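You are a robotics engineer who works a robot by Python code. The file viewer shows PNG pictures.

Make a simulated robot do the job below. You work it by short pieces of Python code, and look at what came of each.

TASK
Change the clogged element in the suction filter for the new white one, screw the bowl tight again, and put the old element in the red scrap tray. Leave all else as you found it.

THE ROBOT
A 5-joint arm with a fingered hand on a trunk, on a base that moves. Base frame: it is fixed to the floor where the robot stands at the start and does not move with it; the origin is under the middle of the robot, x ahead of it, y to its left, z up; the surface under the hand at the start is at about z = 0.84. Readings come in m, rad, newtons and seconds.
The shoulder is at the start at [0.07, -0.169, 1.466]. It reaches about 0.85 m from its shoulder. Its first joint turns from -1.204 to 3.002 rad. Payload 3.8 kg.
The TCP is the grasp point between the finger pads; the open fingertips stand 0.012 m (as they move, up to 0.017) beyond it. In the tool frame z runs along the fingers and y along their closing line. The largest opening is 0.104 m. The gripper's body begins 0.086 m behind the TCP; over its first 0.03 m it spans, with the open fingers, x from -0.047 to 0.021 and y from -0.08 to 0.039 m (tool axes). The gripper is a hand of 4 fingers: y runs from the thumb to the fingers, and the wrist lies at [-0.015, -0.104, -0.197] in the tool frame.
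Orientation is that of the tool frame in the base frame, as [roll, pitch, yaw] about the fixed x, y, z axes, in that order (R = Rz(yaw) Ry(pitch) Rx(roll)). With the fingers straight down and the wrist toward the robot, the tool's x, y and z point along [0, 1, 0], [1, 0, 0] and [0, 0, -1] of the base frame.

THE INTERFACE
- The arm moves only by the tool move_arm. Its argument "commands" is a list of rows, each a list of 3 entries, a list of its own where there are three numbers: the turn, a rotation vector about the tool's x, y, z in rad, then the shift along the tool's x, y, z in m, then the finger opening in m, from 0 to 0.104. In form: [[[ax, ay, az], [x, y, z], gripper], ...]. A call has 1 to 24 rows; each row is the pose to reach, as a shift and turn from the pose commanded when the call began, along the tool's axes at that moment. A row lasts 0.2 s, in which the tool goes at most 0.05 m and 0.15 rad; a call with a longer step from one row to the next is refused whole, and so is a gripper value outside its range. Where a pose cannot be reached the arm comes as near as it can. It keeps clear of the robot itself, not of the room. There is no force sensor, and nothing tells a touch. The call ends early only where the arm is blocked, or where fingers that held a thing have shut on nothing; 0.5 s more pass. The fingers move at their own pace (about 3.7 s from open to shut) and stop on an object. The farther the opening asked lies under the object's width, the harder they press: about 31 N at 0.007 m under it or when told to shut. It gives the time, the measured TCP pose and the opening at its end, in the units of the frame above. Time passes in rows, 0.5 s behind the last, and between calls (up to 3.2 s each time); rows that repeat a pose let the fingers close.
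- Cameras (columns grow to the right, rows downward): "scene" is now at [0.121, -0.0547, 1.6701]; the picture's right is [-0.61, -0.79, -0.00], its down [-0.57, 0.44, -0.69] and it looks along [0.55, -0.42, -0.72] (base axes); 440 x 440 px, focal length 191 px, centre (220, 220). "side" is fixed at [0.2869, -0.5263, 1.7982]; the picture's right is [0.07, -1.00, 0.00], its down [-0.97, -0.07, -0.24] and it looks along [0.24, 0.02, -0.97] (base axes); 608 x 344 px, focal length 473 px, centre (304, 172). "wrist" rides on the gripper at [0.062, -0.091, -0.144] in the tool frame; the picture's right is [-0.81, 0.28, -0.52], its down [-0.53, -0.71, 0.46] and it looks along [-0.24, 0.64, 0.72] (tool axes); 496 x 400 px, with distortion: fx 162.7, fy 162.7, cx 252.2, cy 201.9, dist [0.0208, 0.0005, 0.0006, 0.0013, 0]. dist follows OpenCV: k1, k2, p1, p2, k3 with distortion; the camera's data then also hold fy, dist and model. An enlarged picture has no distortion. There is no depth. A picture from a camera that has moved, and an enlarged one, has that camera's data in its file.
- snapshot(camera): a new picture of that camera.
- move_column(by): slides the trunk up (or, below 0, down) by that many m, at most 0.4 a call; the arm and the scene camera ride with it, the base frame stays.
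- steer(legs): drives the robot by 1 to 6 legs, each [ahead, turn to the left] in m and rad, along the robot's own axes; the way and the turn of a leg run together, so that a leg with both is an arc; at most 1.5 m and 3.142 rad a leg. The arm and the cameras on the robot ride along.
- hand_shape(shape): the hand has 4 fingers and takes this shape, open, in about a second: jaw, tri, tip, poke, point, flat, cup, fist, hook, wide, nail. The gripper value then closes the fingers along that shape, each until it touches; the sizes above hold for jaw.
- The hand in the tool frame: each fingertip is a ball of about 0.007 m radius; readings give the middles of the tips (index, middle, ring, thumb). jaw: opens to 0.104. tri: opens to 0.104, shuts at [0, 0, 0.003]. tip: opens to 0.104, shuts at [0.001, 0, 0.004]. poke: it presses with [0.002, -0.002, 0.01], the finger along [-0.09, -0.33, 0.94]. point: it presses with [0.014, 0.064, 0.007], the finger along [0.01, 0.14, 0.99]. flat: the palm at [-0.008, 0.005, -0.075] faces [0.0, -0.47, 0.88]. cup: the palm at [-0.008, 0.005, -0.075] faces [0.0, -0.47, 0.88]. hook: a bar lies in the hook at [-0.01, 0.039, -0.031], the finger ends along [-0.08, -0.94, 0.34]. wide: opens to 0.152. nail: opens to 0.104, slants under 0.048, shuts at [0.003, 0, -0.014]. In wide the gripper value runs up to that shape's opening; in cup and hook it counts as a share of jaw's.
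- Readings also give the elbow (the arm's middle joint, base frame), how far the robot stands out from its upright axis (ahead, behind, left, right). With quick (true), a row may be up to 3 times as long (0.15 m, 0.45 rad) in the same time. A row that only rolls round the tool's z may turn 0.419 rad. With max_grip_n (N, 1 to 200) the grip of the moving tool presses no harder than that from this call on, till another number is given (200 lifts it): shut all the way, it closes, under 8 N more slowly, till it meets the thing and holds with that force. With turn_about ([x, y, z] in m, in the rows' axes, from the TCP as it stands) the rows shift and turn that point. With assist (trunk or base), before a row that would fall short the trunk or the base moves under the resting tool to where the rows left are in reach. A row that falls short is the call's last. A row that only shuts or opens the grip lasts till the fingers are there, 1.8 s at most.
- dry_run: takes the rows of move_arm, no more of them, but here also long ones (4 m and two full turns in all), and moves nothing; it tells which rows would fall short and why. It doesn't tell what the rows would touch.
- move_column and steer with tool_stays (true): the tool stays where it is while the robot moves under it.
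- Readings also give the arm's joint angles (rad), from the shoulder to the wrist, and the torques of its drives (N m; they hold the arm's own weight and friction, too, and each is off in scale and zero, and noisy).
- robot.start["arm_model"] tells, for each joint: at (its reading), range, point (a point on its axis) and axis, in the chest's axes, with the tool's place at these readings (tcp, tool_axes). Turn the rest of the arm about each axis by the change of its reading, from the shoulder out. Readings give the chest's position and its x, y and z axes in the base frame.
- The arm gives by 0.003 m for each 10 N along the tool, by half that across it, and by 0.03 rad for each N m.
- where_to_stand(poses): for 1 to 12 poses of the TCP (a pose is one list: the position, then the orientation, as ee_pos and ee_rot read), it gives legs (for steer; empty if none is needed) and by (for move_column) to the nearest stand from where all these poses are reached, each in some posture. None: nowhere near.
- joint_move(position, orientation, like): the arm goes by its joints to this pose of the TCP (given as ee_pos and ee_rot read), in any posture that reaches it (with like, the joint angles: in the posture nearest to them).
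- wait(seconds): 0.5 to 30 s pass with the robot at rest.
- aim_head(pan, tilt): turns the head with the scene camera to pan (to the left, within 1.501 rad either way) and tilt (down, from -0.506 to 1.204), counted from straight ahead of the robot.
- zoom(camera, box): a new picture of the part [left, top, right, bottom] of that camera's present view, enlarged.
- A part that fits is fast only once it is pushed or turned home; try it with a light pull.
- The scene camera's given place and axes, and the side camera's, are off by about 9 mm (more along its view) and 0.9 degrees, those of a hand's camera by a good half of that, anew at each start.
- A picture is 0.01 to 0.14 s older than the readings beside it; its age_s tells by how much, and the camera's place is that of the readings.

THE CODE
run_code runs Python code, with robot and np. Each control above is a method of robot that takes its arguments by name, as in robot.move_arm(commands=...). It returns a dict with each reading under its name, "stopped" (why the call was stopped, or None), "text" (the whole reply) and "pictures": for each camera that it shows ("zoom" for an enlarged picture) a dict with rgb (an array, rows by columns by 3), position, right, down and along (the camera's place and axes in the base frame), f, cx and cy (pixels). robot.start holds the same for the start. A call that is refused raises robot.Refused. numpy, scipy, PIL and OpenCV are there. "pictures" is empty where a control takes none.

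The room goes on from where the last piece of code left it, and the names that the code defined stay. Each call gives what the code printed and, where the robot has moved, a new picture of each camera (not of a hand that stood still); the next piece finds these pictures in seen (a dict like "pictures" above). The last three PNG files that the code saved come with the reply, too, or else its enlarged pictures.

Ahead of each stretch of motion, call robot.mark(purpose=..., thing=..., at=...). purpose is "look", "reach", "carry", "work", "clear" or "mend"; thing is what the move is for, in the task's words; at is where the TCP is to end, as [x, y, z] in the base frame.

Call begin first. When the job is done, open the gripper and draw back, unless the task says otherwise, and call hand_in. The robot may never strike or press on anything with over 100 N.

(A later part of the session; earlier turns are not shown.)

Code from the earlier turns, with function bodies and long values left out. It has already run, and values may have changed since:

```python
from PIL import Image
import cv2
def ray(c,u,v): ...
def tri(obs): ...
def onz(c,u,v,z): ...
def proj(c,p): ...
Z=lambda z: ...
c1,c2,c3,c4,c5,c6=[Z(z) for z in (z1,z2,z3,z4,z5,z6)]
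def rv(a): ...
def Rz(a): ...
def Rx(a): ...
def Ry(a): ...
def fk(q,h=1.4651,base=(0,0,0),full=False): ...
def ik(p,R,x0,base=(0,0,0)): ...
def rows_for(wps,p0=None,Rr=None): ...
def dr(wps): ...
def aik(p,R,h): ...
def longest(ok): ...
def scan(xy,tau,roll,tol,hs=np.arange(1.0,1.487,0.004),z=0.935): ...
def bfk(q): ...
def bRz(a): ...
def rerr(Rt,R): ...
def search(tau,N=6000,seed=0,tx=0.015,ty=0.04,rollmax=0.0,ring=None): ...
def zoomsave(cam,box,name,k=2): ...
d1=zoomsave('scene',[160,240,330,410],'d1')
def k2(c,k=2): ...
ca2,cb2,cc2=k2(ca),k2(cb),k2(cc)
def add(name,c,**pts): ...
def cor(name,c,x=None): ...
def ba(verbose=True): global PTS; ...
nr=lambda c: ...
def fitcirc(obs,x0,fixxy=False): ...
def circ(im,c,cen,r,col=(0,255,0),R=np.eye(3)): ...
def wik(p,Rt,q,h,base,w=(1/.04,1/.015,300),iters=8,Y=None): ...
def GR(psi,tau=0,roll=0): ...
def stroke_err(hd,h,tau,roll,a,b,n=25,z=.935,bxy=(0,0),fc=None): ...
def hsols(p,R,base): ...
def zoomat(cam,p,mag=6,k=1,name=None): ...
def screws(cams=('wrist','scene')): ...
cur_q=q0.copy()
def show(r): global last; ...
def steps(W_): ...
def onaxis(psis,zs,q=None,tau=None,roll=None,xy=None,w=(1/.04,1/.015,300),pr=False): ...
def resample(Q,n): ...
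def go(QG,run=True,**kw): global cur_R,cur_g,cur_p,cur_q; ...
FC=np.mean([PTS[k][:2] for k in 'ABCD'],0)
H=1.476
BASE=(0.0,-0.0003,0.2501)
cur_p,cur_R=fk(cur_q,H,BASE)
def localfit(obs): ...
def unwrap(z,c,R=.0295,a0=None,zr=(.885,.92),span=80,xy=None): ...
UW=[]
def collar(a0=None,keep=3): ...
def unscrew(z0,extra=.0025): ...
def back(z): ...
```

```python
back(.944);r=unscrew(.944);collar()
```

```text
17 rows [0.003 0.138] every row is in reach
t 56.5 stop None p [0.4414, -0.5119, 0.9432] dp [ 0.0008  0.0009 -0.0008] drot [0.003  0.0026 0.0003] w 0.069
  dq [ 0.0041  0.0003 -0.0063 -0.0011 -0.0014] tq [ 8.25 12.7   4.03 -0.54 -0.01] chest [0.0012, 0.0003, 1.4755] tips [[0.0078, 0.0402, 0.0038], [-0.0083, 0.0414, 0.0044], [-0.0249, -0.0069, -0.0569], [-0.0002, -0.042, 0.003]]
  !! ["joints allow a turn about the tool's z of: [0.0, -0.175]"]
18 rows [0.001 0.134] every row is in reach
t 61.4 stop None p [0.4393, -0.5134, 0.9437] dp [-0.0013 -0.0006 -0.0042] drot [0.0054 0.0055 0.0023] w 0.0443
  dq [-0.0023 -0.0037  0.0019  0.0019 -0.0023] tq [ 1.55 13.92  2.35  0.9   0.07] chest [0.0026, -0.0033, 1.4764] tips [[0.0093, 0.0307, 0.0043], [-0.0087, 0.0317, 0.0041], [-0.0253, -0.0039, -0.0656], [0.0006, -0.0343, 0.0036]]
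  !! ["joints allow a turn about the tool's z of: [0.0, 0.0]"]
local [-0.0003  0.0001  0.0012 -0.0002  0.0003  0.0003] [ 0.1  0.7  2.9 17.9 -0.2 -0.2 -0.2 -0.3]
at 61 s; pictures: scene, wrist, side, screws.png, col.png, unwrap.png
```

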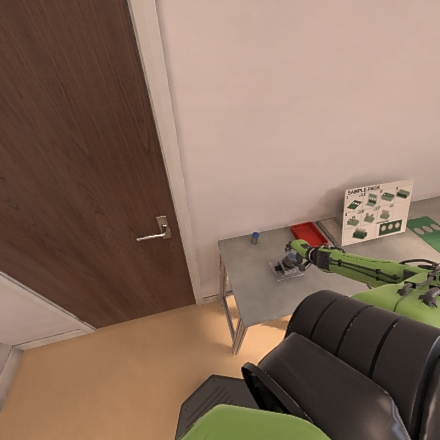

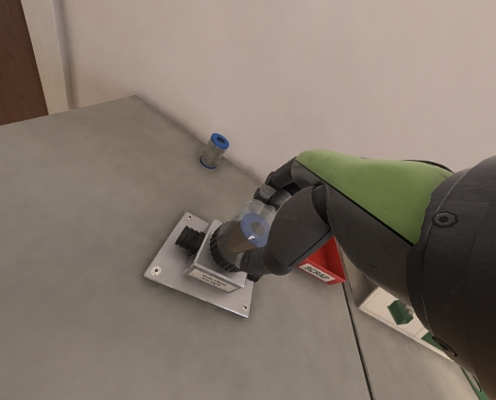

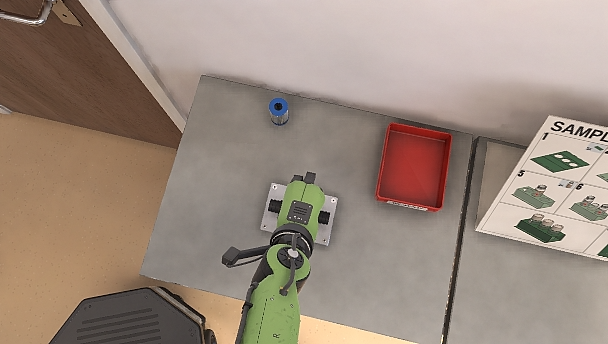

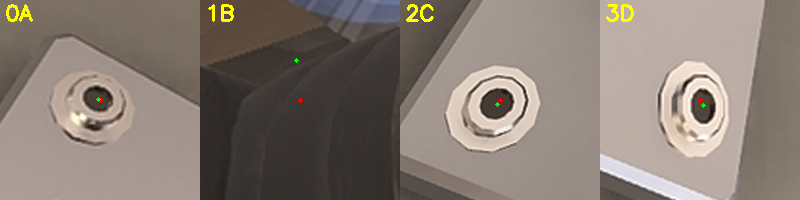

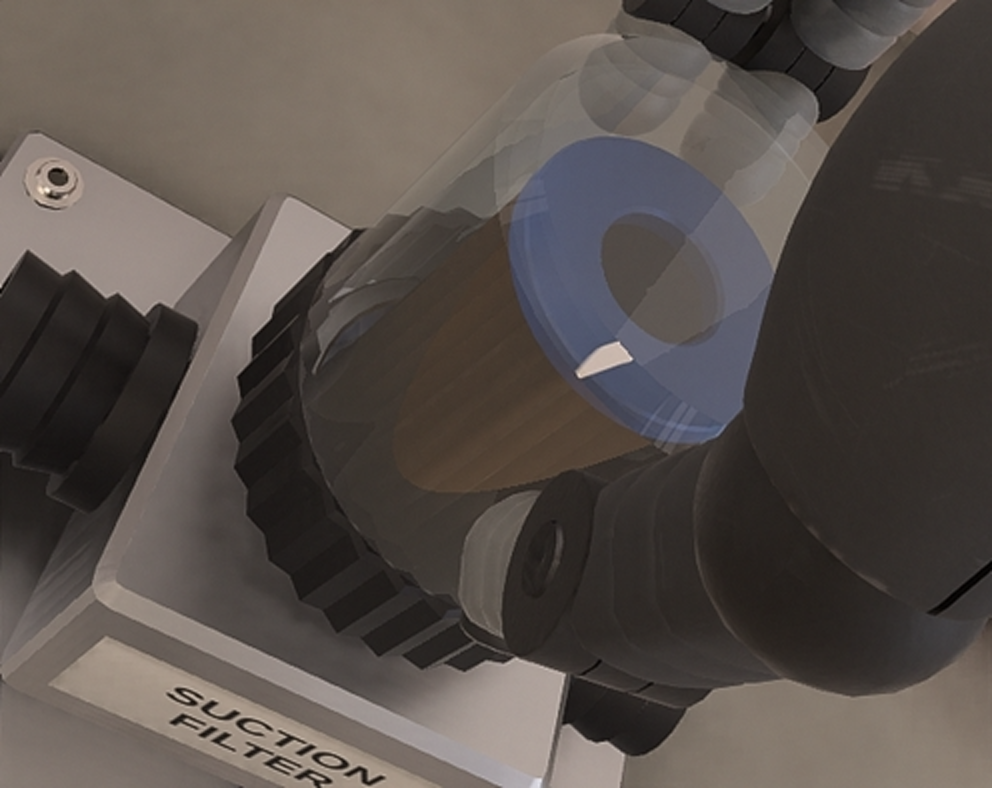

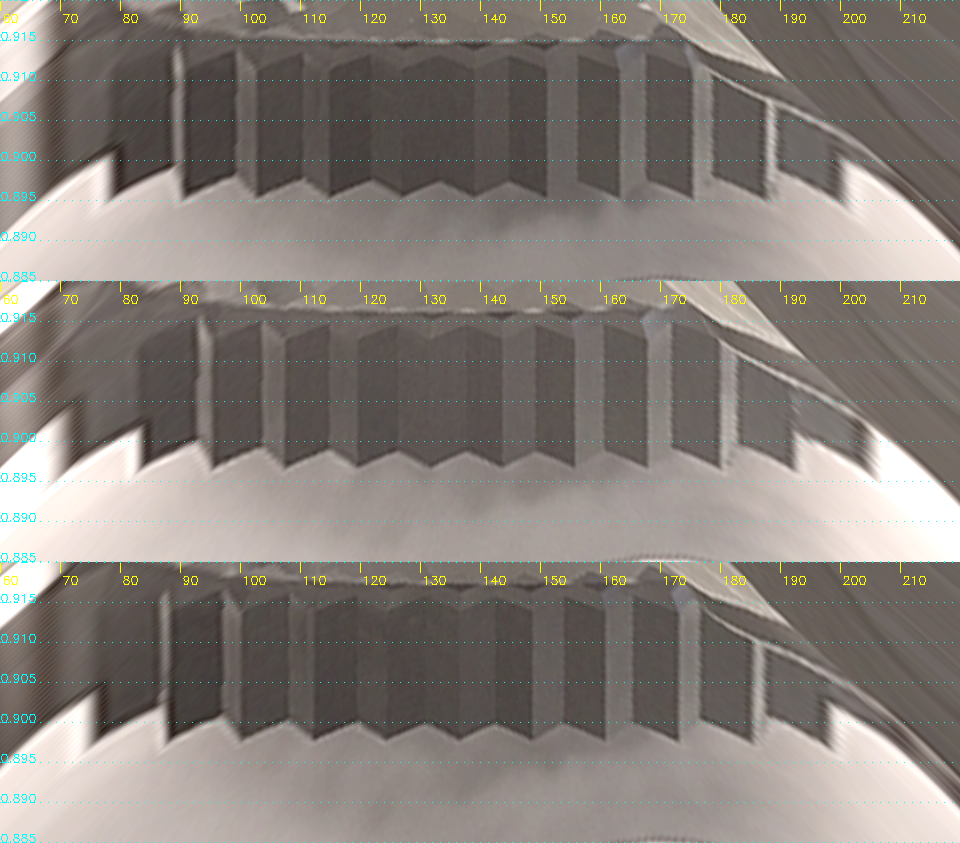

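```python
back(.9445);r=unscrew(.9445);collar()
```

```text
17 rows [0.003 0.138] every row is in reach
t 66.1 stop None p [0.4411, -0.5122, 0.9434] dp [ 0.0005  0.0006 -0.0011] drot [ 0.0021 -0.0005 -0.0007] w 0.0702
  dq [ 0.0041 -0.0001 -0.0076  0.0051 -0.0005] tq [ 8.71 11.92  3.73 -0.55  0.01] chest [0.0009, -0.0004, 1.4762] tips [[0.0086, 0.0412, 0.0041], [-0.0101, 0.0421, 0.0041], [-0.025, -0.0066, -0.0554], [-0.0001, -0.0419, 0.004]]
  !! ["joints allow a turn about the tool's z of: [0.0, -0.175]"]
18 rows [0.001 0.134] every row is in reach
t 70.8 stop None p [0.44, -0.5127, 0.9444] dp [-0.0006  0.0001 -0.004 ] drot [0.0032 0.0042 0.0023] w 0.0441
  dq [-0.0021 -0.0022  0.0015 -0.0011 -0.0029] tq [ 0.36 14.01  2.48  0.7   0.14] chest [0.0024, -0.0025, 1.4762] tips [[0.0089, 0.0314, 0.0042], [-0.0081, 0.032, 0.0042], [-0.0249, -0.0036, -0.0661], [0.0, -0.0337, 0.0033]]
  !! ["joints allow a turn about the tool's z of: [0.0, 0.0]"]
local [-0.0003  0.0003  0.0016  0.0003 -0.0002 -0.0002] [ 0.9  0.2  9.9 15.5 -0.3  0.3 -0.2 -1.2]
at 71 s; pictures: scene, wrist, side, screws.png, col.png, unwrap.png
```

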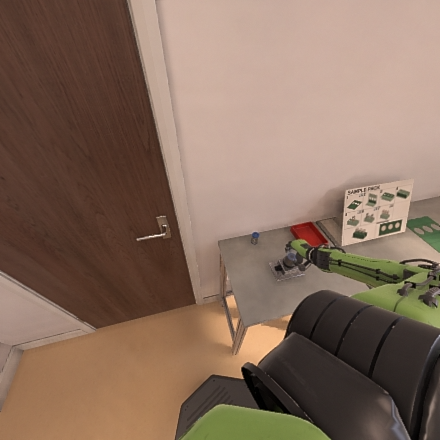

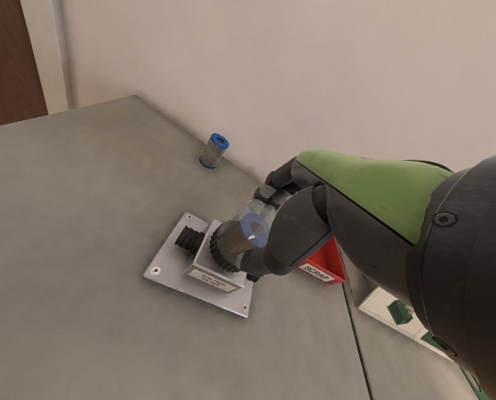

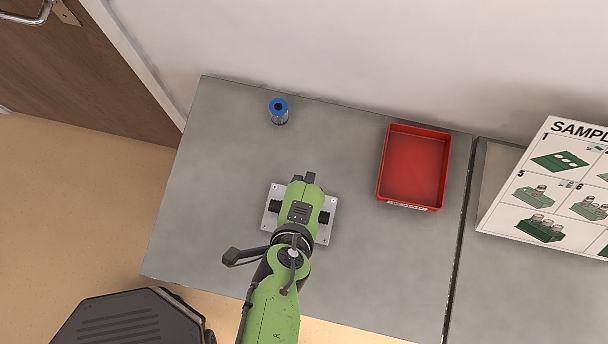

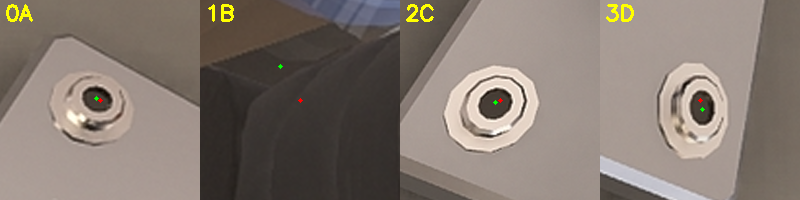

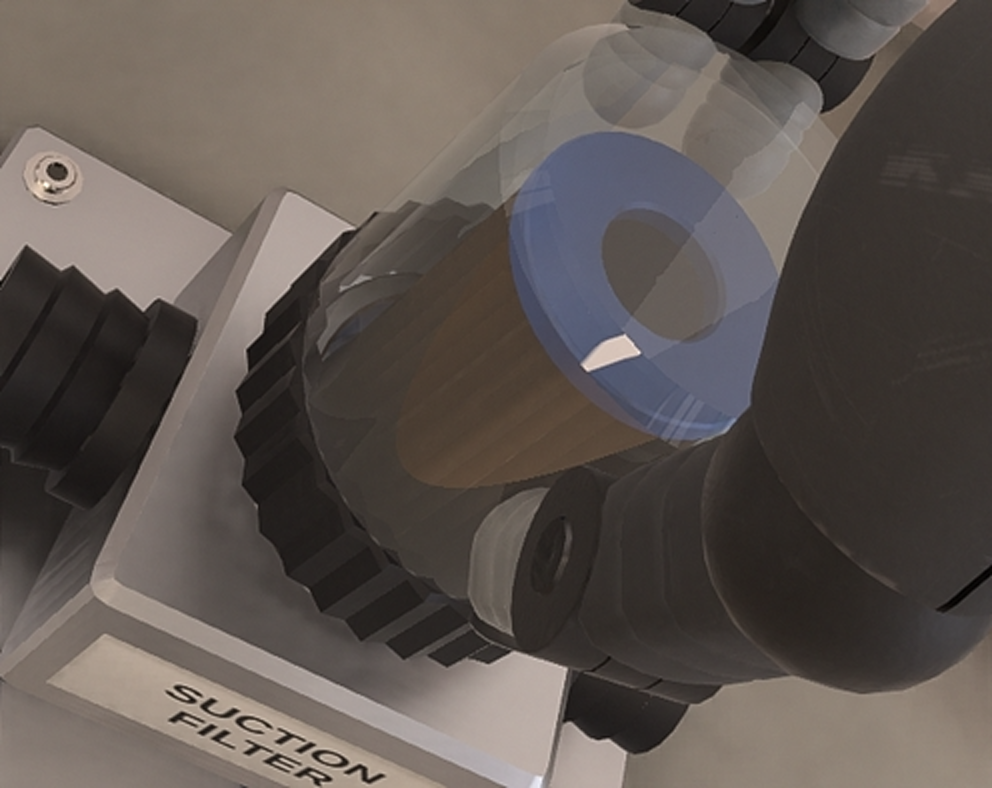

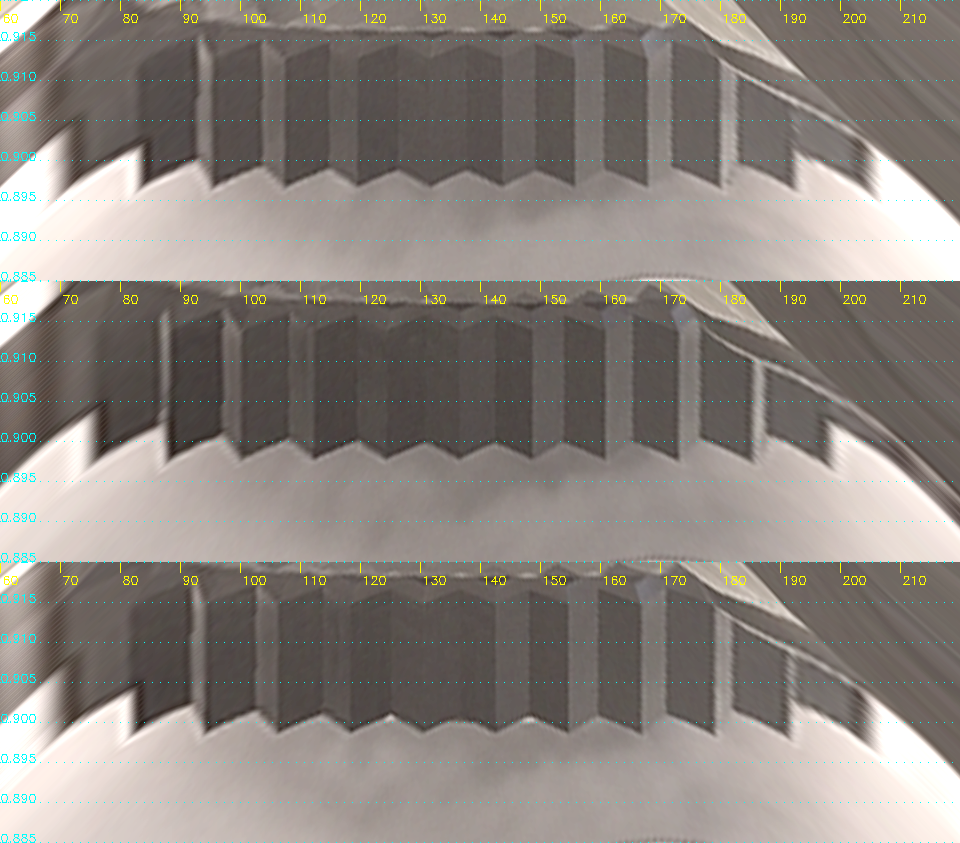

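```python
TAU,ROLL=-.149,-.035
back(.9457);r=unscrew(.9457);collar(keep=2)
```

```text
17 rows [0.003 0.14 ] every row is in reach
t 75.6 stop None p [0.4413, -0.5136, 0.9458] dp [ 0.0007 -0.0008  0.0001] drot [ 0.0043  0.0019 -0.002 ] w 0.069
  dq [ 0.0077 -0.0003 -0.0106  0.0014 -0.0018] tq [ 8.82 12.32  4.2  -0.5  -0.07] chest [0.0006, -0.0002, 1.4767] tips [[0.0089, 0.0414, 0.0039], [-0.0077, 0.0405, 0.0042], [-0.0246, -0.0071, -0.0556], [-0.0005, -0.0417, 0.0031]]
  !! ["joints allow a turn about the tool's z of: [0.0, 0.0]"]
18 rows [0.001 0.134] every row is in reach
t 80.3 stop None p [0.4401, -0.5123, 0.9469] dp [-0.0005  0.0005 -0.0027] drot [ 0.0016  0.0066 -0.0012] w 0.0449
  dq [-0.0017 -0.0013  0.0045 -0.0072 -0.0017] tq [ 1.78 15.59  1.48  0.26  0.08] chest [0.0006, -0.0009, 1.4765] tips [[0.0089, 0.0322, 0.0038], [-0.0091, 0.033, 0.0042], [-0.025, -0.0042, -0.0661], [0.0009, -0.0326, 0.0037]]
  !! ["joints allow a turn about the tool's z of: [0.0, 0.0]"]
local [-0.0003  0.0009  0.0002 -0.0007 -0.0009 -0.0013] [ 0.6  0.4 -4.6 12.7 -0.5  0.1  0.2 -0.6]
at 80 s; pictures: scene, wrist, side, screws.png, col.png, unwrap.png
```

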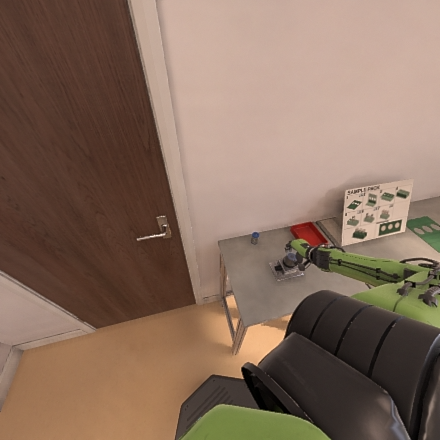

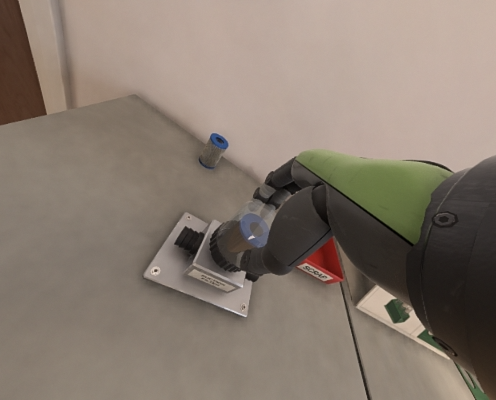

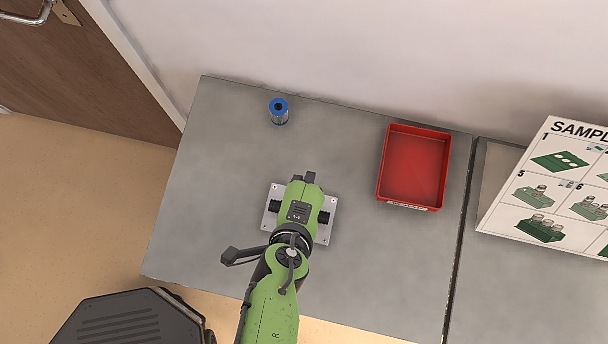

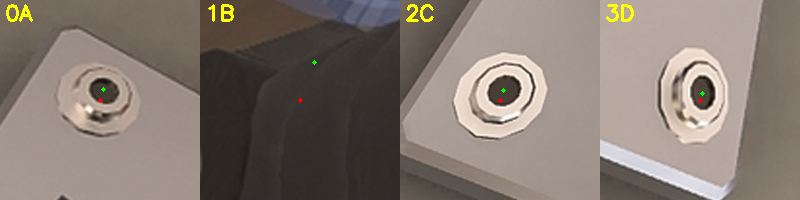

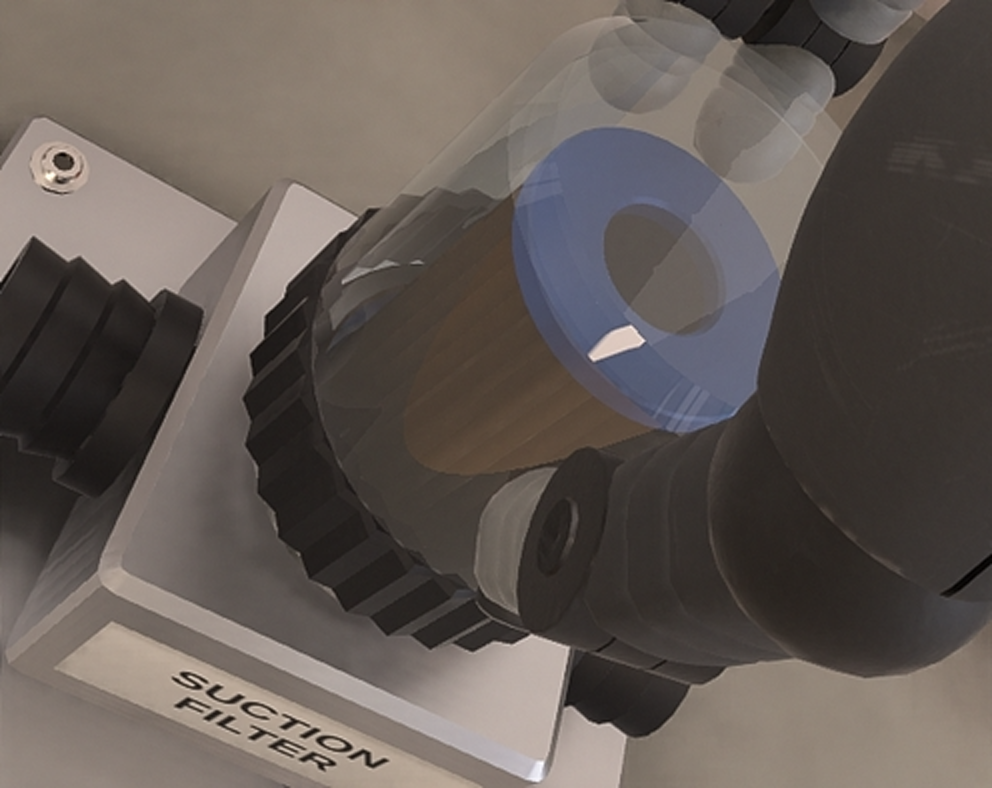

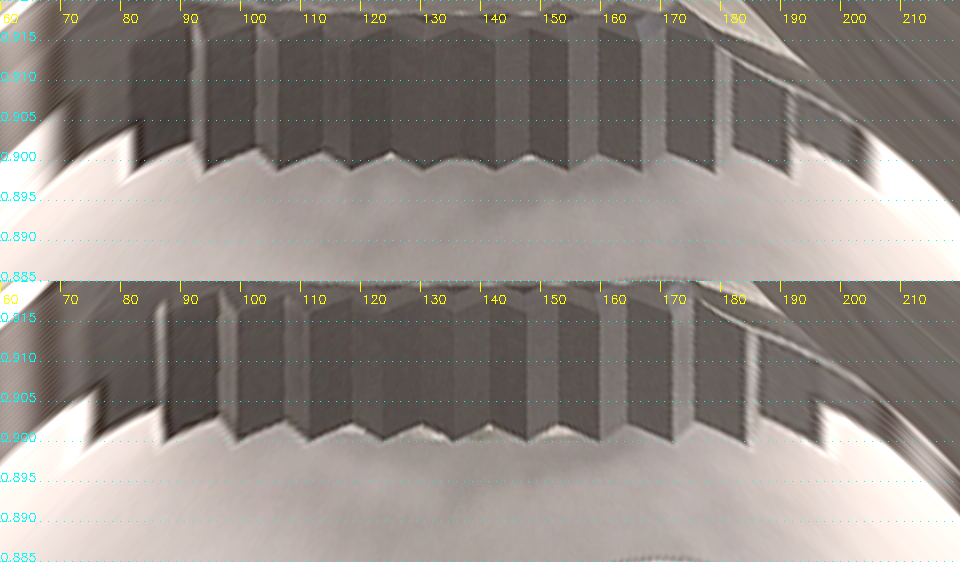

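```python
print('neck inner top',fitcirc([(UW[0][1],[(308,400),(318,350),(350,312),(320,465)]),(cor('wrist',cb2),[(356,400),(380,465),(440,522),(500,537),(575,515)])],[*FC,.905,.021],True))
back(.9465);r=unscrew(.9465);collar(keep=2)
```

```text
neck inner top (array([ 0.4406, -0.5128,  0.9024,  0.0207]), np.float64(0.00040805487339391766))
17 rows [0.003 0.138] every row is in reach
t 85.0 stop None p [0.4412, -0.5123, 0.9446] dp [ 0.0006  0.0005 -0.0019] drot [-0.0002  0.0018 -0.0028] w 0.0702
  dq [ 0.0007 -0.001  -0.0037  0.0009  0.0028] tq [ 8.82 12.79  3.77 -0.36 -0.01] chest [-0.0, 0.0004, 1.4759] tips [[0.008, 0.0415, 0.0037], [-0.0086, 0.0413, 0.0037], [-0.0253, -0.0066, -0.0559], [-0.0002, -0.042, 0.0027]]
  !! ["joints allow a turn about the tool's z of: [0.0, 0.0]"]
18 rows [0.001 0.134] every row is in reach
t 89.7 stop None p [0.4408, -0.5122, 0.9495] dp [ 0.0002  0.0006 -0.0009] drot [ 0.0039 -0.0012  0.004 ] w 0.0451
  dq [-0.0002 -0.0003 -0.0019  0.007  -0.0014] tq [ 0.35 13.34  1.51  0.15  0.07] chest [-0.0002, 0.0001, 1.4759] tips [[0.0088, 0.0311, 0.0048], [-0.0088, 0.0311, 0.0047], [-0.0252, -0.0036, -0.0657], [0.0014, -0.034, 0.0034]]
  !! ["joints allow a turn about the tool's z of: [0.0, 0.0]"]
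local [ 0.0002 -0.      0.0005  0.0002  0.0005 -0.0009] [ 0.3  0.3 -6.9 17.3 -0.3 -0.   0.2 -0.3]
at 90 s; pictures: scene, wrist, side, screws.png, col.png, unwrap.png
```

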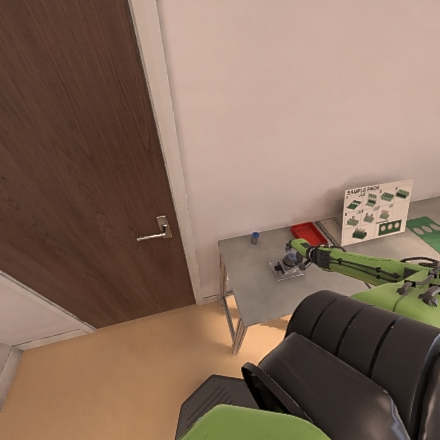

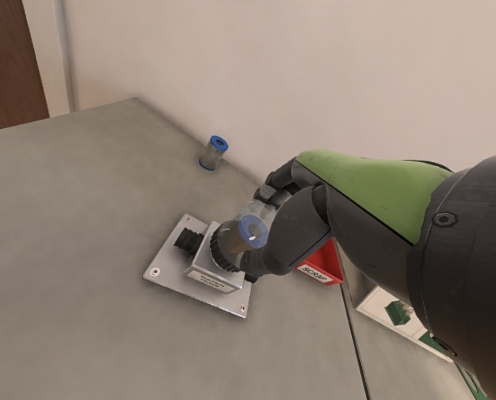

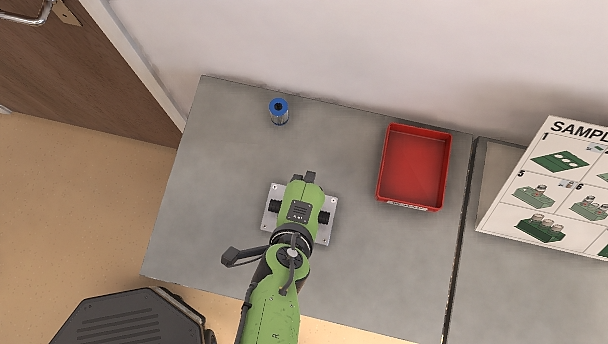

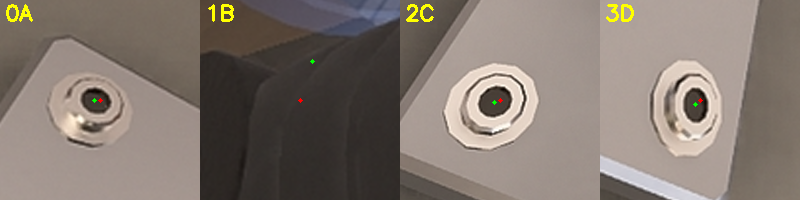

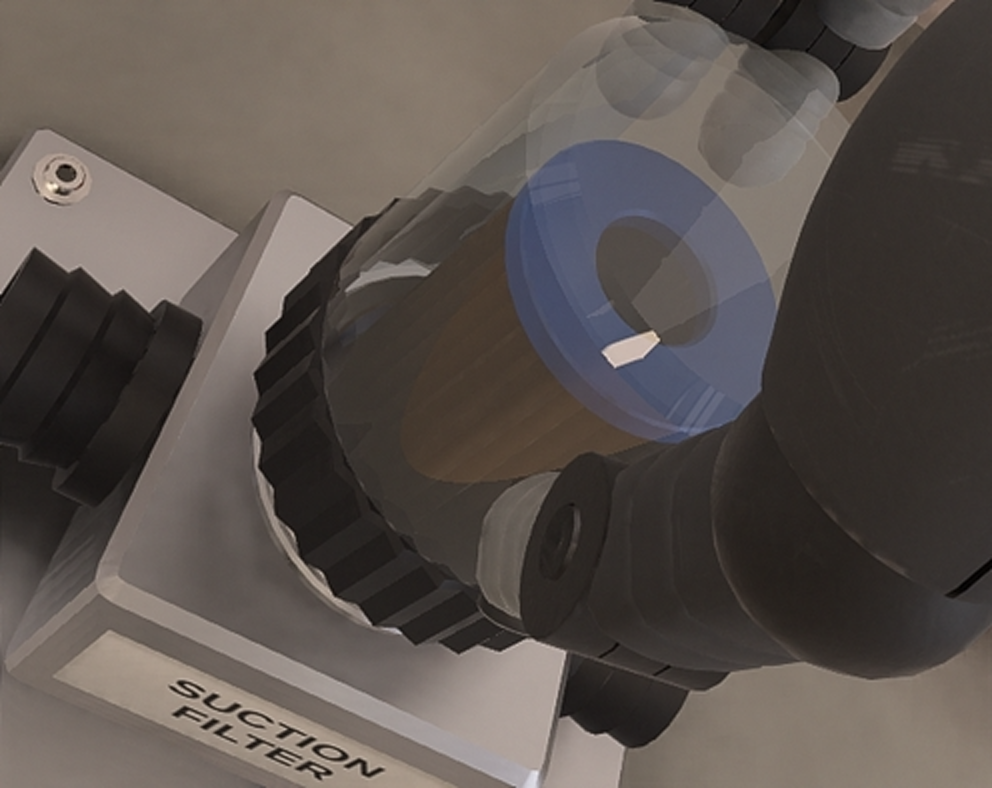

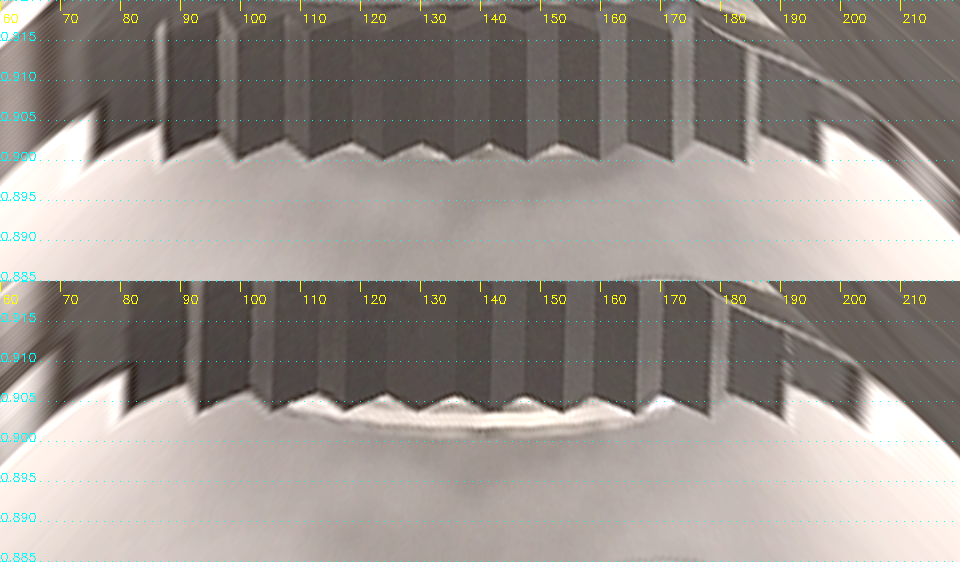

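```python
R_bowl=cur_R.copy();UP_B=cur_R.T@[0,0,1];print(UP_B,GR(0,TAU,ROLL).T@[0,0,1])
def hs2(p,R,base=None):
    base=BASE if base is None else base;out=[]
    for x0 in ([-.8,1.3,1.2,.3,1.2,1.4],[-.9,2,1,.5,1.8,1.2],[0,.7,1.2,-1.3,1.6,1.45],[.8,.8,.8,-1.5,.8,1.1]):
        x,a,b=ik(np.array(p),R,np.array(x0),base)
        if a<1e-4 and b<1e-3 and not any(np.abs(x-o).max()<.02 for o in out): out.append(x)
    return [o.round(3) for o in out]
for n,p,t in (('tray',[.53,-.72,.89],-.15),('tray',[.53,-.72,.89],-.25),('new',[.6454,-.458,.887],-.15),('new',[.6454,-.458,.887],0)):
    print(n,t)
    for s in np.arange(-1.6,.7,.2): print('  ',round(s,1),hs2(p,GR(s,t)))
for t in (0,-.15,-.25):
    print('filt',t)
    for s in np.arange(-.8,1.9,.2): print('  ',round(s,1),hs2([*FC,.936],GR(s,t)))
for p in ([.31,-.52],[.31,-.58],[.31,-.64],[.33,-.45],[.35,-.65]):
    print('rest',p)
    for s in np.arange(-.6,1.3,.3): print('  ',round(s,1),hsols([*p,.8866],GR(s,TAU,ROLL),BASE))
```

```text
[-0.025   0.1397 -0.9899] [-0.0346  0.1484 -0.9883]
tray -0.15
   -1.6 [array([ 0.708,  1.039,  0.401, -1.05 ,  1.161,  1.232]), array([ 0.915,  1.195,  0.75 , -1.491,  0.918,  1.037])]
   -1.4 [array([ 0.783,  1.001,  0.115, -0.679,  0.989,  1.285]), array([ 1.121,  1.229,  0.801, -1.515,  0.611,  0.959])]
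   -1.2 []
   -1.0 []
   -0.8 [array([ 1.729,  1.2  ,  0.587, -1.431, -0.207,  0.875])]
   -0.6 [array([-1.076,  1.723,  0.695,  0.302,  2.425,  1.193]), array([ 1.916,  1.203,  0.42 , -1.379, -0.458,  0.884])]
   -0.4 [array([-0.949,  1.696,  0.558,  0.562,  2.199,  1.151]), array([ 2.09 ,  1.244,  0.164, -1.261, -0.718,  0.929])]
   -0.2 []
   -0.0 []
   0.2 []
   0.4 []
   0.6 []
tray -0.25
   -1.6 [array([ 0.529,  1.049,  0.607, -1.132,  1.283,  1.224])]
   -1.4 [array([ 0.497,  0.982,  0.405, -0.765,  1.212,  1.3  ])]
   -1.2 []
   -1.0 []
   -0.8 []
   -0.6 [array([-0.925,  1.631,  0.804,  0.139,  2.264,  1.205])]
   -0.4 [array([-0.802,  1.597,  0.666,  0.412,  2.044,  1.175])]
   -0.2 [array([-0.759,  1.66 ,  0.424,  0.799,  1.959,  1.098])]
   -0.0 []
   0.2 []
   0.4 []
   0.6 []
new -0.15
   -1.6 []
   -1.4 []
   -1.2 []
   -1.0 [array([ 0.349,  0.745,  1.234, -1.261,  1.102,  1.287])]
   -0.8 [array([ 0.317,  0.674,  0.976, -0.856,  0.979,  1.377])]
   -0.6 []
   -0.4 []
   -0.2 [array([-0.978,  2.001,  1.356, -0.134,  2.351,  1.215])]
   -0.0 [array([-0.857,  1.926,  1.302,  0.079,  2.109,  1.188])]
   0.2 [array([-0.788,  1.904,  1.207,  0.326,  1.939,  1.16 ])]
   0.4 [array([-0.741,  1.926,  1.077,  0.608,  1.823,  1.117])]
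   0.6 [array([-0.687,  2.011,  0.866,  0.979,  1.776,  1.03 ])]
new 0
   -1.6 []
   -1.4 []
   -1.2 [array([ 0.516,  0.685,  0.967, -1.304,  1.156,  1.316]), array([ 0.93 ,  0.84 ,  1.291, -1.931,  0.833,  1.026])]
   -1.0 [array([ 0.524,  0.628,  0.683, -0.921,  1.007,  1.396]), array([ 1.14 ,  0.846,  1.262, -1.966,  0.546,  0.945])]
   -0.8 [array([ 1.336,  0.831,  1.178, -1.964,  0.289,  0.886])]
   -0.6 [array([ 1.525,  0.807,  1.05 , -1.944,  0.055,  0.84 ])]
   -0.4 [array([ 1.708,  0.783,  0.881, -1.91 , -0.16 ,  0.804])]
   -0.2 [array([-1.142,  2.121,  1.193,  0.066,  2.511,  1.238]), array([ 1.882,  0.767,  0.673, -1.857, -0.36 ,  0.782])]
   -0.0 [array([-1.02 ,  2.06 ,  1.165,  0.237,  2.267,  1.204])]
   0.2 [array([-0.941,  2.034,  1.093,  0.444,  2.075,  1.17 ])]
   0.4 [array([-0.884,  2.042,  0.983,  0.689,  1.924,  1.127])]
   0.6 [array([-0.833,  2.095,  0.797,  1.015,  1.824,  1.052])]
filt 0
   -0.8 []
   -0.6 [array([-1.137,  1.625,  1.574, -0.473,  2.37 ,  1.409])]
   -0.4 [array([-0.991,  1.471,  1.507, -0.311,  2.009,  1.414])]
   -0.2 [array([-0.93 ,  1.408,  1.425, -0.123,  1.77 ,  1.418])]
   -0.0 [array([-0.914,  1.401,  1.347,  0.072,  1.601,  1.415])]
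   0.2 [array([-0.921,  1.427,  1.274,  0.267,  1.467,  1.405])]
   0.4 [array([-0.94 ,  1.47 ,  1.202,  0.459,  1.349,  1.39 ])]
   0.6 [array([-0.965,  1.524,  1.132,  0.647,  1.239,  1.371])]
   0.8 [array([-0.995,  1.585,  1.06 ,  0.83 ,  1.13 ,  1.349])]
   1.0 [array([-1.031,  1.65 ,  0.988,  1.007,  1.018,  1.326])]
   1.2 [array([-1.074,  1.718,  0.915,  1.174,  0.899,  1.303])]
   1.4 [array([-1.128,  1.786,  0.841,  1.327,  0.77 ,  1.282])]
   1.6 []
   1.8 []
filt -0.15
   -0.8 [array([-0.541,  0.978,  1.475, -0.747,  1.664,  1.464])]
   -0.6 []
   -0.4 []
   -0.2 [array([-0.646,  1.067,  1.286, -0.077,  1.365,  1.464])]
   -0.0 [array([-0.711,  1.152,  1.248,  0.128,  1.322,  1.445])]
   0.2 [array([-0.763,  1.235,  1.195,  0.338,  1.27 ,  1.423])]
   0.4 [array([-0.808,  1.318,  1.133,  0.548,  1.211,  1.397])]
   0.6 [array([-0.849,  1.403,  1.064,  0.758,  1.147,  1.368])]
   0.8 [array([-0.888,  1.489,  0.988,  0.967,  1.077,  1.336])]
   1.0 [array([-0.926,  1.576,  0.905,  1.174,  1.   ,  1.301])]
   1.2 [array([-0.968,  1.665,  0.815,  1.38 ,  0.912,  1.263])]
   1.4 [array([-1.017,  1.753,  0.714,  1.582,  0.81 ,  1.225])]
   1.6 [array([-1.08 ,  1.839,  0.599,  1.78 ,  0.689,  1.187])]
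   1.8 []
filt -0.25
   -0.8 []
   -0.6 []
   -0.4 []
   -0.2 []
   -0.0 [array([-0.56 ,  0.985,  1.092,  0.245,  1.131,  1.476])]
   0.2 [array([-0.656,  1.113,  1.099,  0.428,  1.145,  1.438])]
   0.4 [array([-0.723,  1.225,  1.062,  0.633,  1.128,  1.403])]
   0.6 [array([-0.774,  1.329,  1.003,  0.847,  1.096,  1.366])]
   0.8 [array([-0.816,  1.432,  0.93 ,  1.066,  1.053,  1.326])]
   1.0 [array([-0.853,  1.534,  0.844,  1.288,  1.   ,  1.281])]
   1.2 [array([-0.888,  1.637,  0.742,  1.518,  0.939,  1.232])]
   1.4 [array([-0.921,  1.743,  0.614,  1.765,  0.869,  1.174])]
   1.6 []
   1.8 []
rest [0.31, -0.52]
   -0.6 []
   -0.3 []
   0.0 [(1.514, array([-0.59,  0.78,  0.86,  0.42,  0.92]))]
   0.3 [(1.453, array([-0.79,  0.97,  1.  ,  0.58,  0.91]))]
   0.6 [(1.404, array([-0.91,  1.12,  1.01,  0.81,  0.84]))]
   0.9 [(1.359, array([-1.02,  1.27,  0.99,  1.03,  0.74]))]
   1.2 [(1.319, array([-1.13,  1.42,  0.94,  1.24,  0.6 ]))]
rest [0.31, -0.58]
   -0.6 []
   -0.3 [(1.53, array([-0.38,  0.74,  0.52,  0.43,  1.03]))]
   0.0 [(1.469, array([-0.63,  0.9 ,  0.76,  0.55,  1.04]))]
   0.3 [(1.413, array([-0.78,  1.05,  0.8 ,  0.78,  0.99]))]
   0.6 [(1.359, array([-0.89,  1.19,  0.77,  1.04,  0.91]))]
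   0.9 [(1.304, array([-1.  ,  1.32,  0.71,  1.3 ,  0.79]))]
   1.2 [(1.252, array([-1.1 ,  1.45,  0.63,  1.55,  0.64]))]
rest [0.31, -0.64]
   -0.6 [(1.515, array([-0.27,  0.78,  0.35,  0.32,  1.21]))]
   -0.3 [(1.465, array([-0.52,  0.9 ,  0.58,  0.46,  1.22]))]
   0.0 [(1.411, array([-0.67,  1.02,  0.61,  0.72,  1.17]))]
   0.3 [(1.35, array([-0.78,  1.15,  0.57,  1.01,  1.09]))]
   0.6 [(1.278, array([-0.88,  1.28,  0.47,  1.34,  1.  ]))]
   0.9 [(1.18, array([-0.99,  1.43,  0.28,  1.73,  0.89]))]
   1.2 []
rest [0.33, -0.45]
   -0.6 []
   -0.3 []
   0.0 [(1.545, array([-0.53,  0.67,  0.99,  0.25,  0.8 ]))]
   0.3 [(1.469, array([-0.78,  0.91,  1.24,  0.34,  0.86]))]
   0.6 [(1.422, array([-0.92,  1.1 ,  1.28,  0.54,  0.82]))]
   0.9 [(1.384, array([-1.02,  1.27,  1.26,  0.76,  0.74]))]
   1.2 [(1.351, array([-1.11,  1.43,  1.22,  0.96,  0.62]))]
rest [0.35, -0.65]
   -0.6 [(1.47, array([-0.45,  0.9 ,  0.69,  0.1 ,  1.39]))]
   -0.3 [(1.427, array([-0.6 ,  1.01,  0.72,  0.36,  1.34]))]
   0.0 [(1.377, array([-0.7 ,  1.12,  0.67,  0.67,  1.27]))]
   0.3 [(1.314, array([-0.79,  1.24,  0.58,  1.01,  1.19]))]
   0.6 [(1.23, array([-0.86,  1.38,  0.41,  1.39,  1.1 ]))]
   0.9 []
   1.2 []
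at 90 s; pictures: none, as the robot has not moved
```

```python
nW=np.array([np.cos(-.168),np.sin(-.168),0])
for u,v in [(108,372),(188,338),(222,312)]:
    p=onz(cor('scene',d1),u,v,0);print('skirting',p,(p-PTS['new'])@nW)
print('table edge',(PTS['BL']-PTS['new'])@nW,(onz(cor('side',c4),400,69,.8396)-PTS['new'])@nW)
h1=zoomat('side',cur_p+[.03,0,.03],6,2,'h1');h2=zoomat('scene',cur_p+[.03,0,.03],6,3);h3=zoomat('wrist',cur_p+cur_R@[0,.04,-.03],4,2,'h3')
im=h2['rgb'].copy();c=cor('scene',h2)
for y in np.arange(.03,.071,.01):
    for z in np.arange(-.07,0.001,.01):
        u,v=proj(c,cur_p+cur_R@[-.01,y,z]);cv2.circle(im,(int(u),int(v)),1,(0,255,255) if abs(y-.05)>1e-4 else (255,255,0),-1)
Image.fromarray(im[450:900,450:900]).resize((900,900),Image.BICUBIC).save('h2.png')
im=h1['rgb'].copy();c=cor('side',h1)
for y in np.arange(.03,.071,.01):
    for x in np.arange(-.03,0.031,.01):
        u,v=proj(c,cur_p+cur_R@[x,y,-.033]);cv2.circle(im,(int(u),int(v)),2,(0,255,255) if abs(y-.05)>1e-4 else (255,255,0),-1)
Image.fromarray(im).save('h1.png')
```

```text
skirting [ 0.7534 -0.1488  0.    ] 0.05482425845682194
skirting [ 0.7192 -0.2783  0.    ] 0.04267203923111355
skirting [ 0.7196 -0.3459  0.    ] 0.05444853217388896
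table edge 0.0560847224068472 0.056842319360599726
at 90 s; pictures: h3.png, h2.png, h1.png
```

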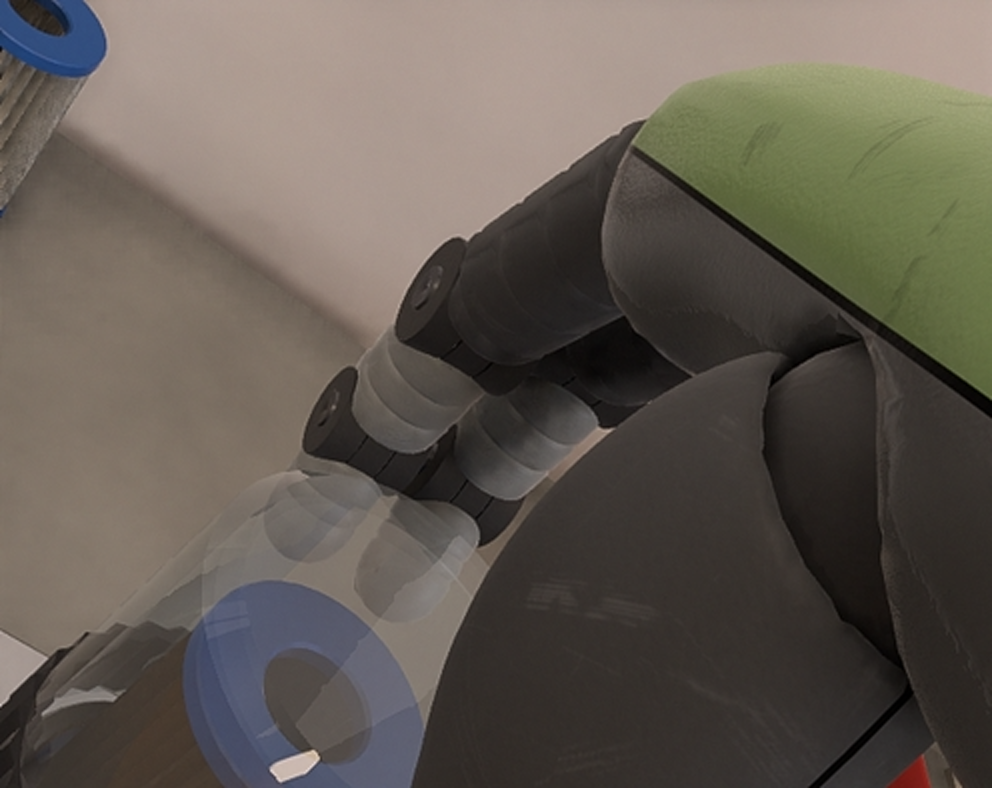

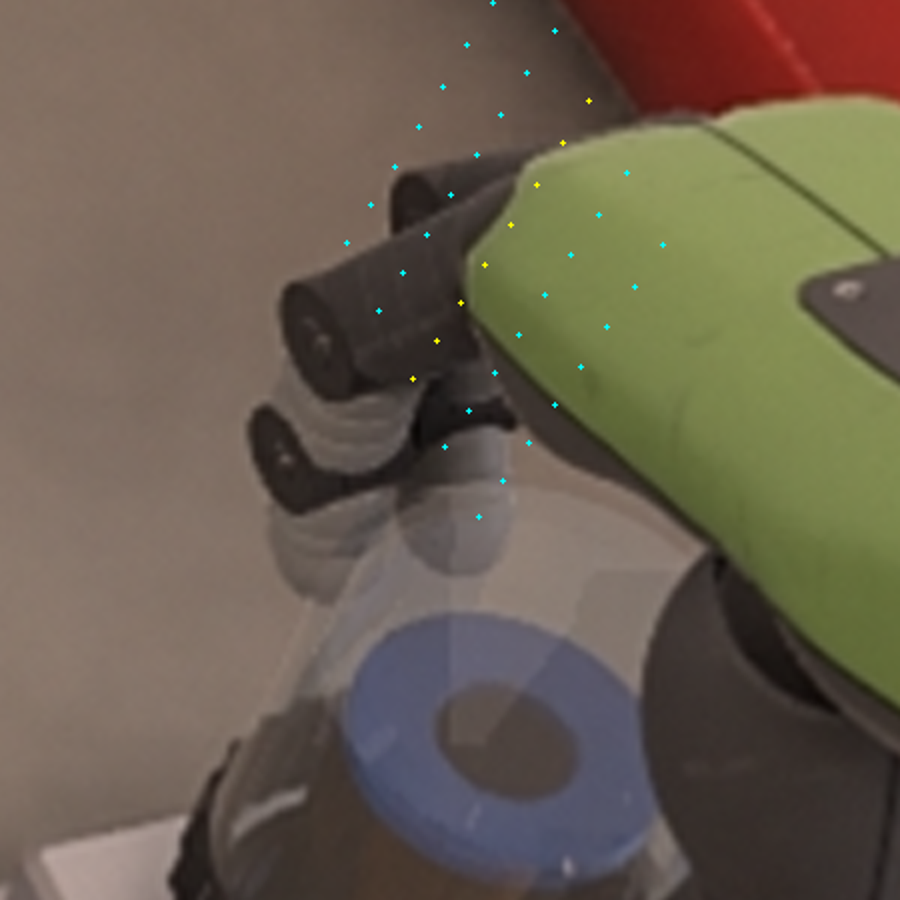

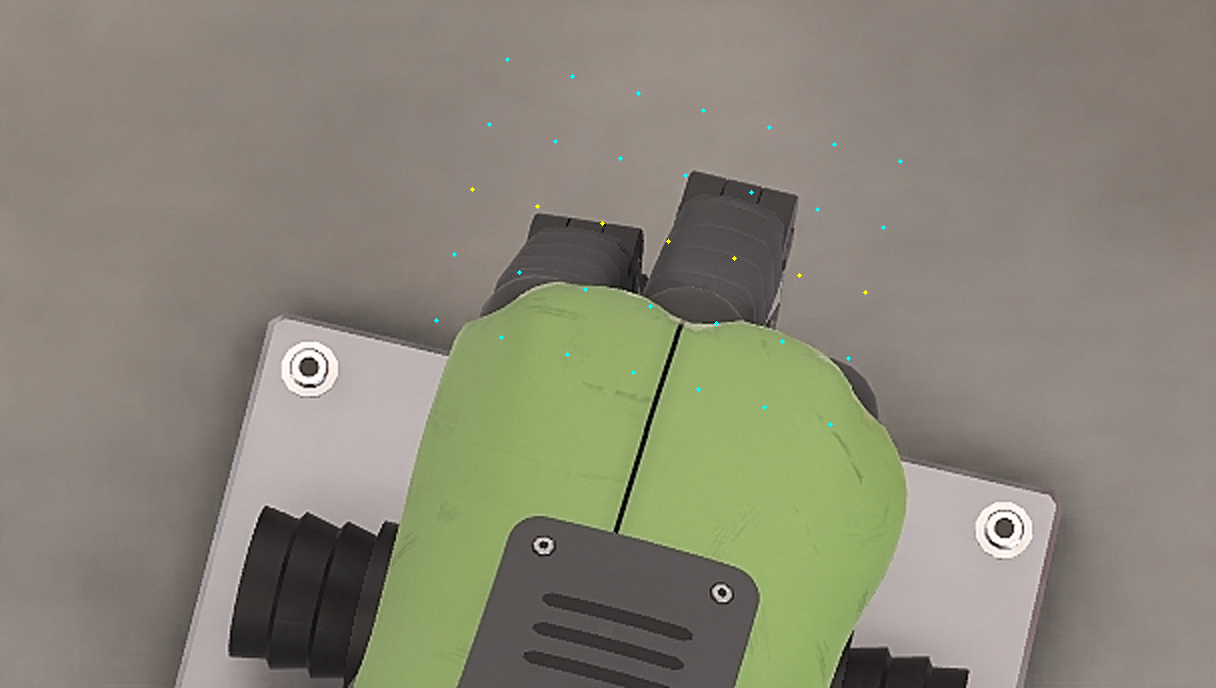

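```python
from scipy.interpolate import PchipInterpolator,CubicSpline
def spiral(xy,zs,tau,roll,q=None,pr=False):
    """poses on a vertical line with no lean error; the yaw follows from the height"""
    q=cur_q if q is None else q;out=[]
    for z in zs:
        for it in range(6):
            y=fk(q,H,BASE)[1][:,1];s=np.arctan2(y[1],y[0]);q,e,_=wik([*xy,z],GR(s,tau,roll),q,H,BASE,w=(100,100,8),iters=20)
        y=fk(q,H,BASE)[1][:,1];out.append(q)
        if pr: print(round(z,4),round(np.arctan2(y[1],y[0]),3),q,e)
    return out
def yaw_of(q): y=fk(q,H,BASE)[1][:,1];return np.arctan2(y[1],y[0])
def along(pts,yaws,tau,roll,q,wy=30,wt=100):
    out=[]
    for p,s in zip(pts,yaws):
        q,e,_=wik(p,GR(s,tau,roll),q,H,BASE,w=(wt,wt,wy),iters=30);out.append(q)
    return out
def desc(Q,up):
    for q in Q:
        p,R=fk(q,H,BASE);print(p,'yaw %.2f'%yaw_of(q),'lean %.3f'%np.arccos(min(1,(R@up)[2])),q.round(2))
def bez(P_,t):
    from math import comb
    P_=np.array(P_,float);n=len(P_)-1
    return np.array([sum(comb(n,i)*s**i*(1-s)**(n-i)*P_[i] for i in range(n+1)) for s in t])
tb,rb=-.143,-.028;UPB=GR(0,tb,rb).T@[0,0,1]
Qup=spiral(FC,[.954,.960,.968,.977,.987,.997,1.007,1.014],tb,rb)
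REST=np.array([.325,-.62]);
qr=spiral(REST,[.89],tb,rb,np.array([-.55,.92,.65,.45,1.2]))[0]
t=np.array([.1,.2,.3,.4,.5,.59,.68,.76,.84,.91,.965,1])
pts=bez([[*FC,1.014],[FC[0]-.03,FC[1]-.03,1.03],[*REST,1.02],[*REST,.93],[*REST,.89]],t)
Qc=along(pts,yaw_of(Qup[-1])+(yaw_of(qr)-yaw_of(Qup[-1]))*t**2,tb,rb,Qup[-1],wy=12)
desc([cur_q]+Qup+Qc,UPB)
go([(q,.04) for q in Qup+Qc],run=False)
```

```text
[ 0.4406 -0.5128  0.9504] yaw -0.20 lean 0.004 [-0.66  1.08  1.32 -0.12  1.37]
[ 0.4406 -0.5128  0.954 ] yaw -0.13 lean 0.000 [-0.67  1.1   1.3  -0.05  1.34]
[ 0.4406 -0.5128  0.96  ] yaw -0.06 lean 0.000 [-0.69  1.13  1.28  0.02  1.32]
[ 0.4406 -0.5128  0.968 ] yaw 0.03 lean 0.000 [-0.72  1.16  1.26  0.11  1.3 ]
[ 0.4406 -0.5128  0.977 ] yaw 0.12 lean 0.000 [-0.74  1.2   1.24  0.21  1.27]
[ 0.4406 -0.5128  0.987 ] yaw 0.21 lean 0.000 [-0.77  1.23  1.21  0.31  1.24]
[ 0.4406 -0.5128  0.997 ] yaw 0.30 lean 0.000 [-0.79  1.27  1.19  0.4   1.22]
[ 0.4406 -0.5128  1.007 ] yaw 0.38 lean 0.000 [-0.8   1.3   1.16  0.48  1.19]
[ 0.4406 -0.5128  1.014 ] yaw 0.43 lean 0.000 [-0.81  1.32  1.14  0.54  1.18]
[ 0.4258 -0.5272  1.0186] yaw 0.49 lean 0.001 [-0.83  1.33  1.06  0.66  1.13]
[ 0.4074 -0.5445  1.0191] yaw 0.51 lean 0.002 [-0.84  1.31  0.99  0.76  1.1 ]
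[ 0.388  -0.5625  1.0148] yaw 0.49 lean 0.002 [-0.84  1.27  0.92  0.81  1.09]
[ 0.3695 -0.5794  1.0055] yaw 0.42 lean 0.002 [-0.82  1.23  0.86  0.82  1.09]
[ 0.3536 -0.594   0.9915] yaw 0.33 lean 0.001 [-0.8   1.17  0.81  0.8   1.1 ]
[ 0.3422 -0.6044  0.9754] yaw 0.22 lean 0.001 [-0.76  1.12  0.78  0.75  1.12]
[ 0.3338 -0.612   0.9568] yaw 0.10 lean 0.000 [-0.72  1.07  0.75  0.68  1.15]
[ 0.329  -0.6164  0.9391] yaw -0.00 lean 0.000 [-0.68  1.02  0.73  0.6   1.17]
[ 0.3263 -0.6189  0.9213] yaw -0.11 lean 0.001 [-0.63  0.97  0.71  0.52  1.19]
[ 0.3252 -0.6198  0.9065] yaw -0.19 lean 0.001 [-0.58  0.94  0.7   0.46  1.2 ]
[ 0.325  -0.62    0.8959] yaw -0.25 lean 0.000 [-0.55  0.91  0.68  0.42  1.21]
[ 0.325 -0.62   0.89 ] yaw -0.29 lean 0.000 [-0.53  0.89  0.67  0.39  1.21]
20 rows [0.027 0.116] every row is in reach
at 90 s; pictures: scene, wrist, side
```

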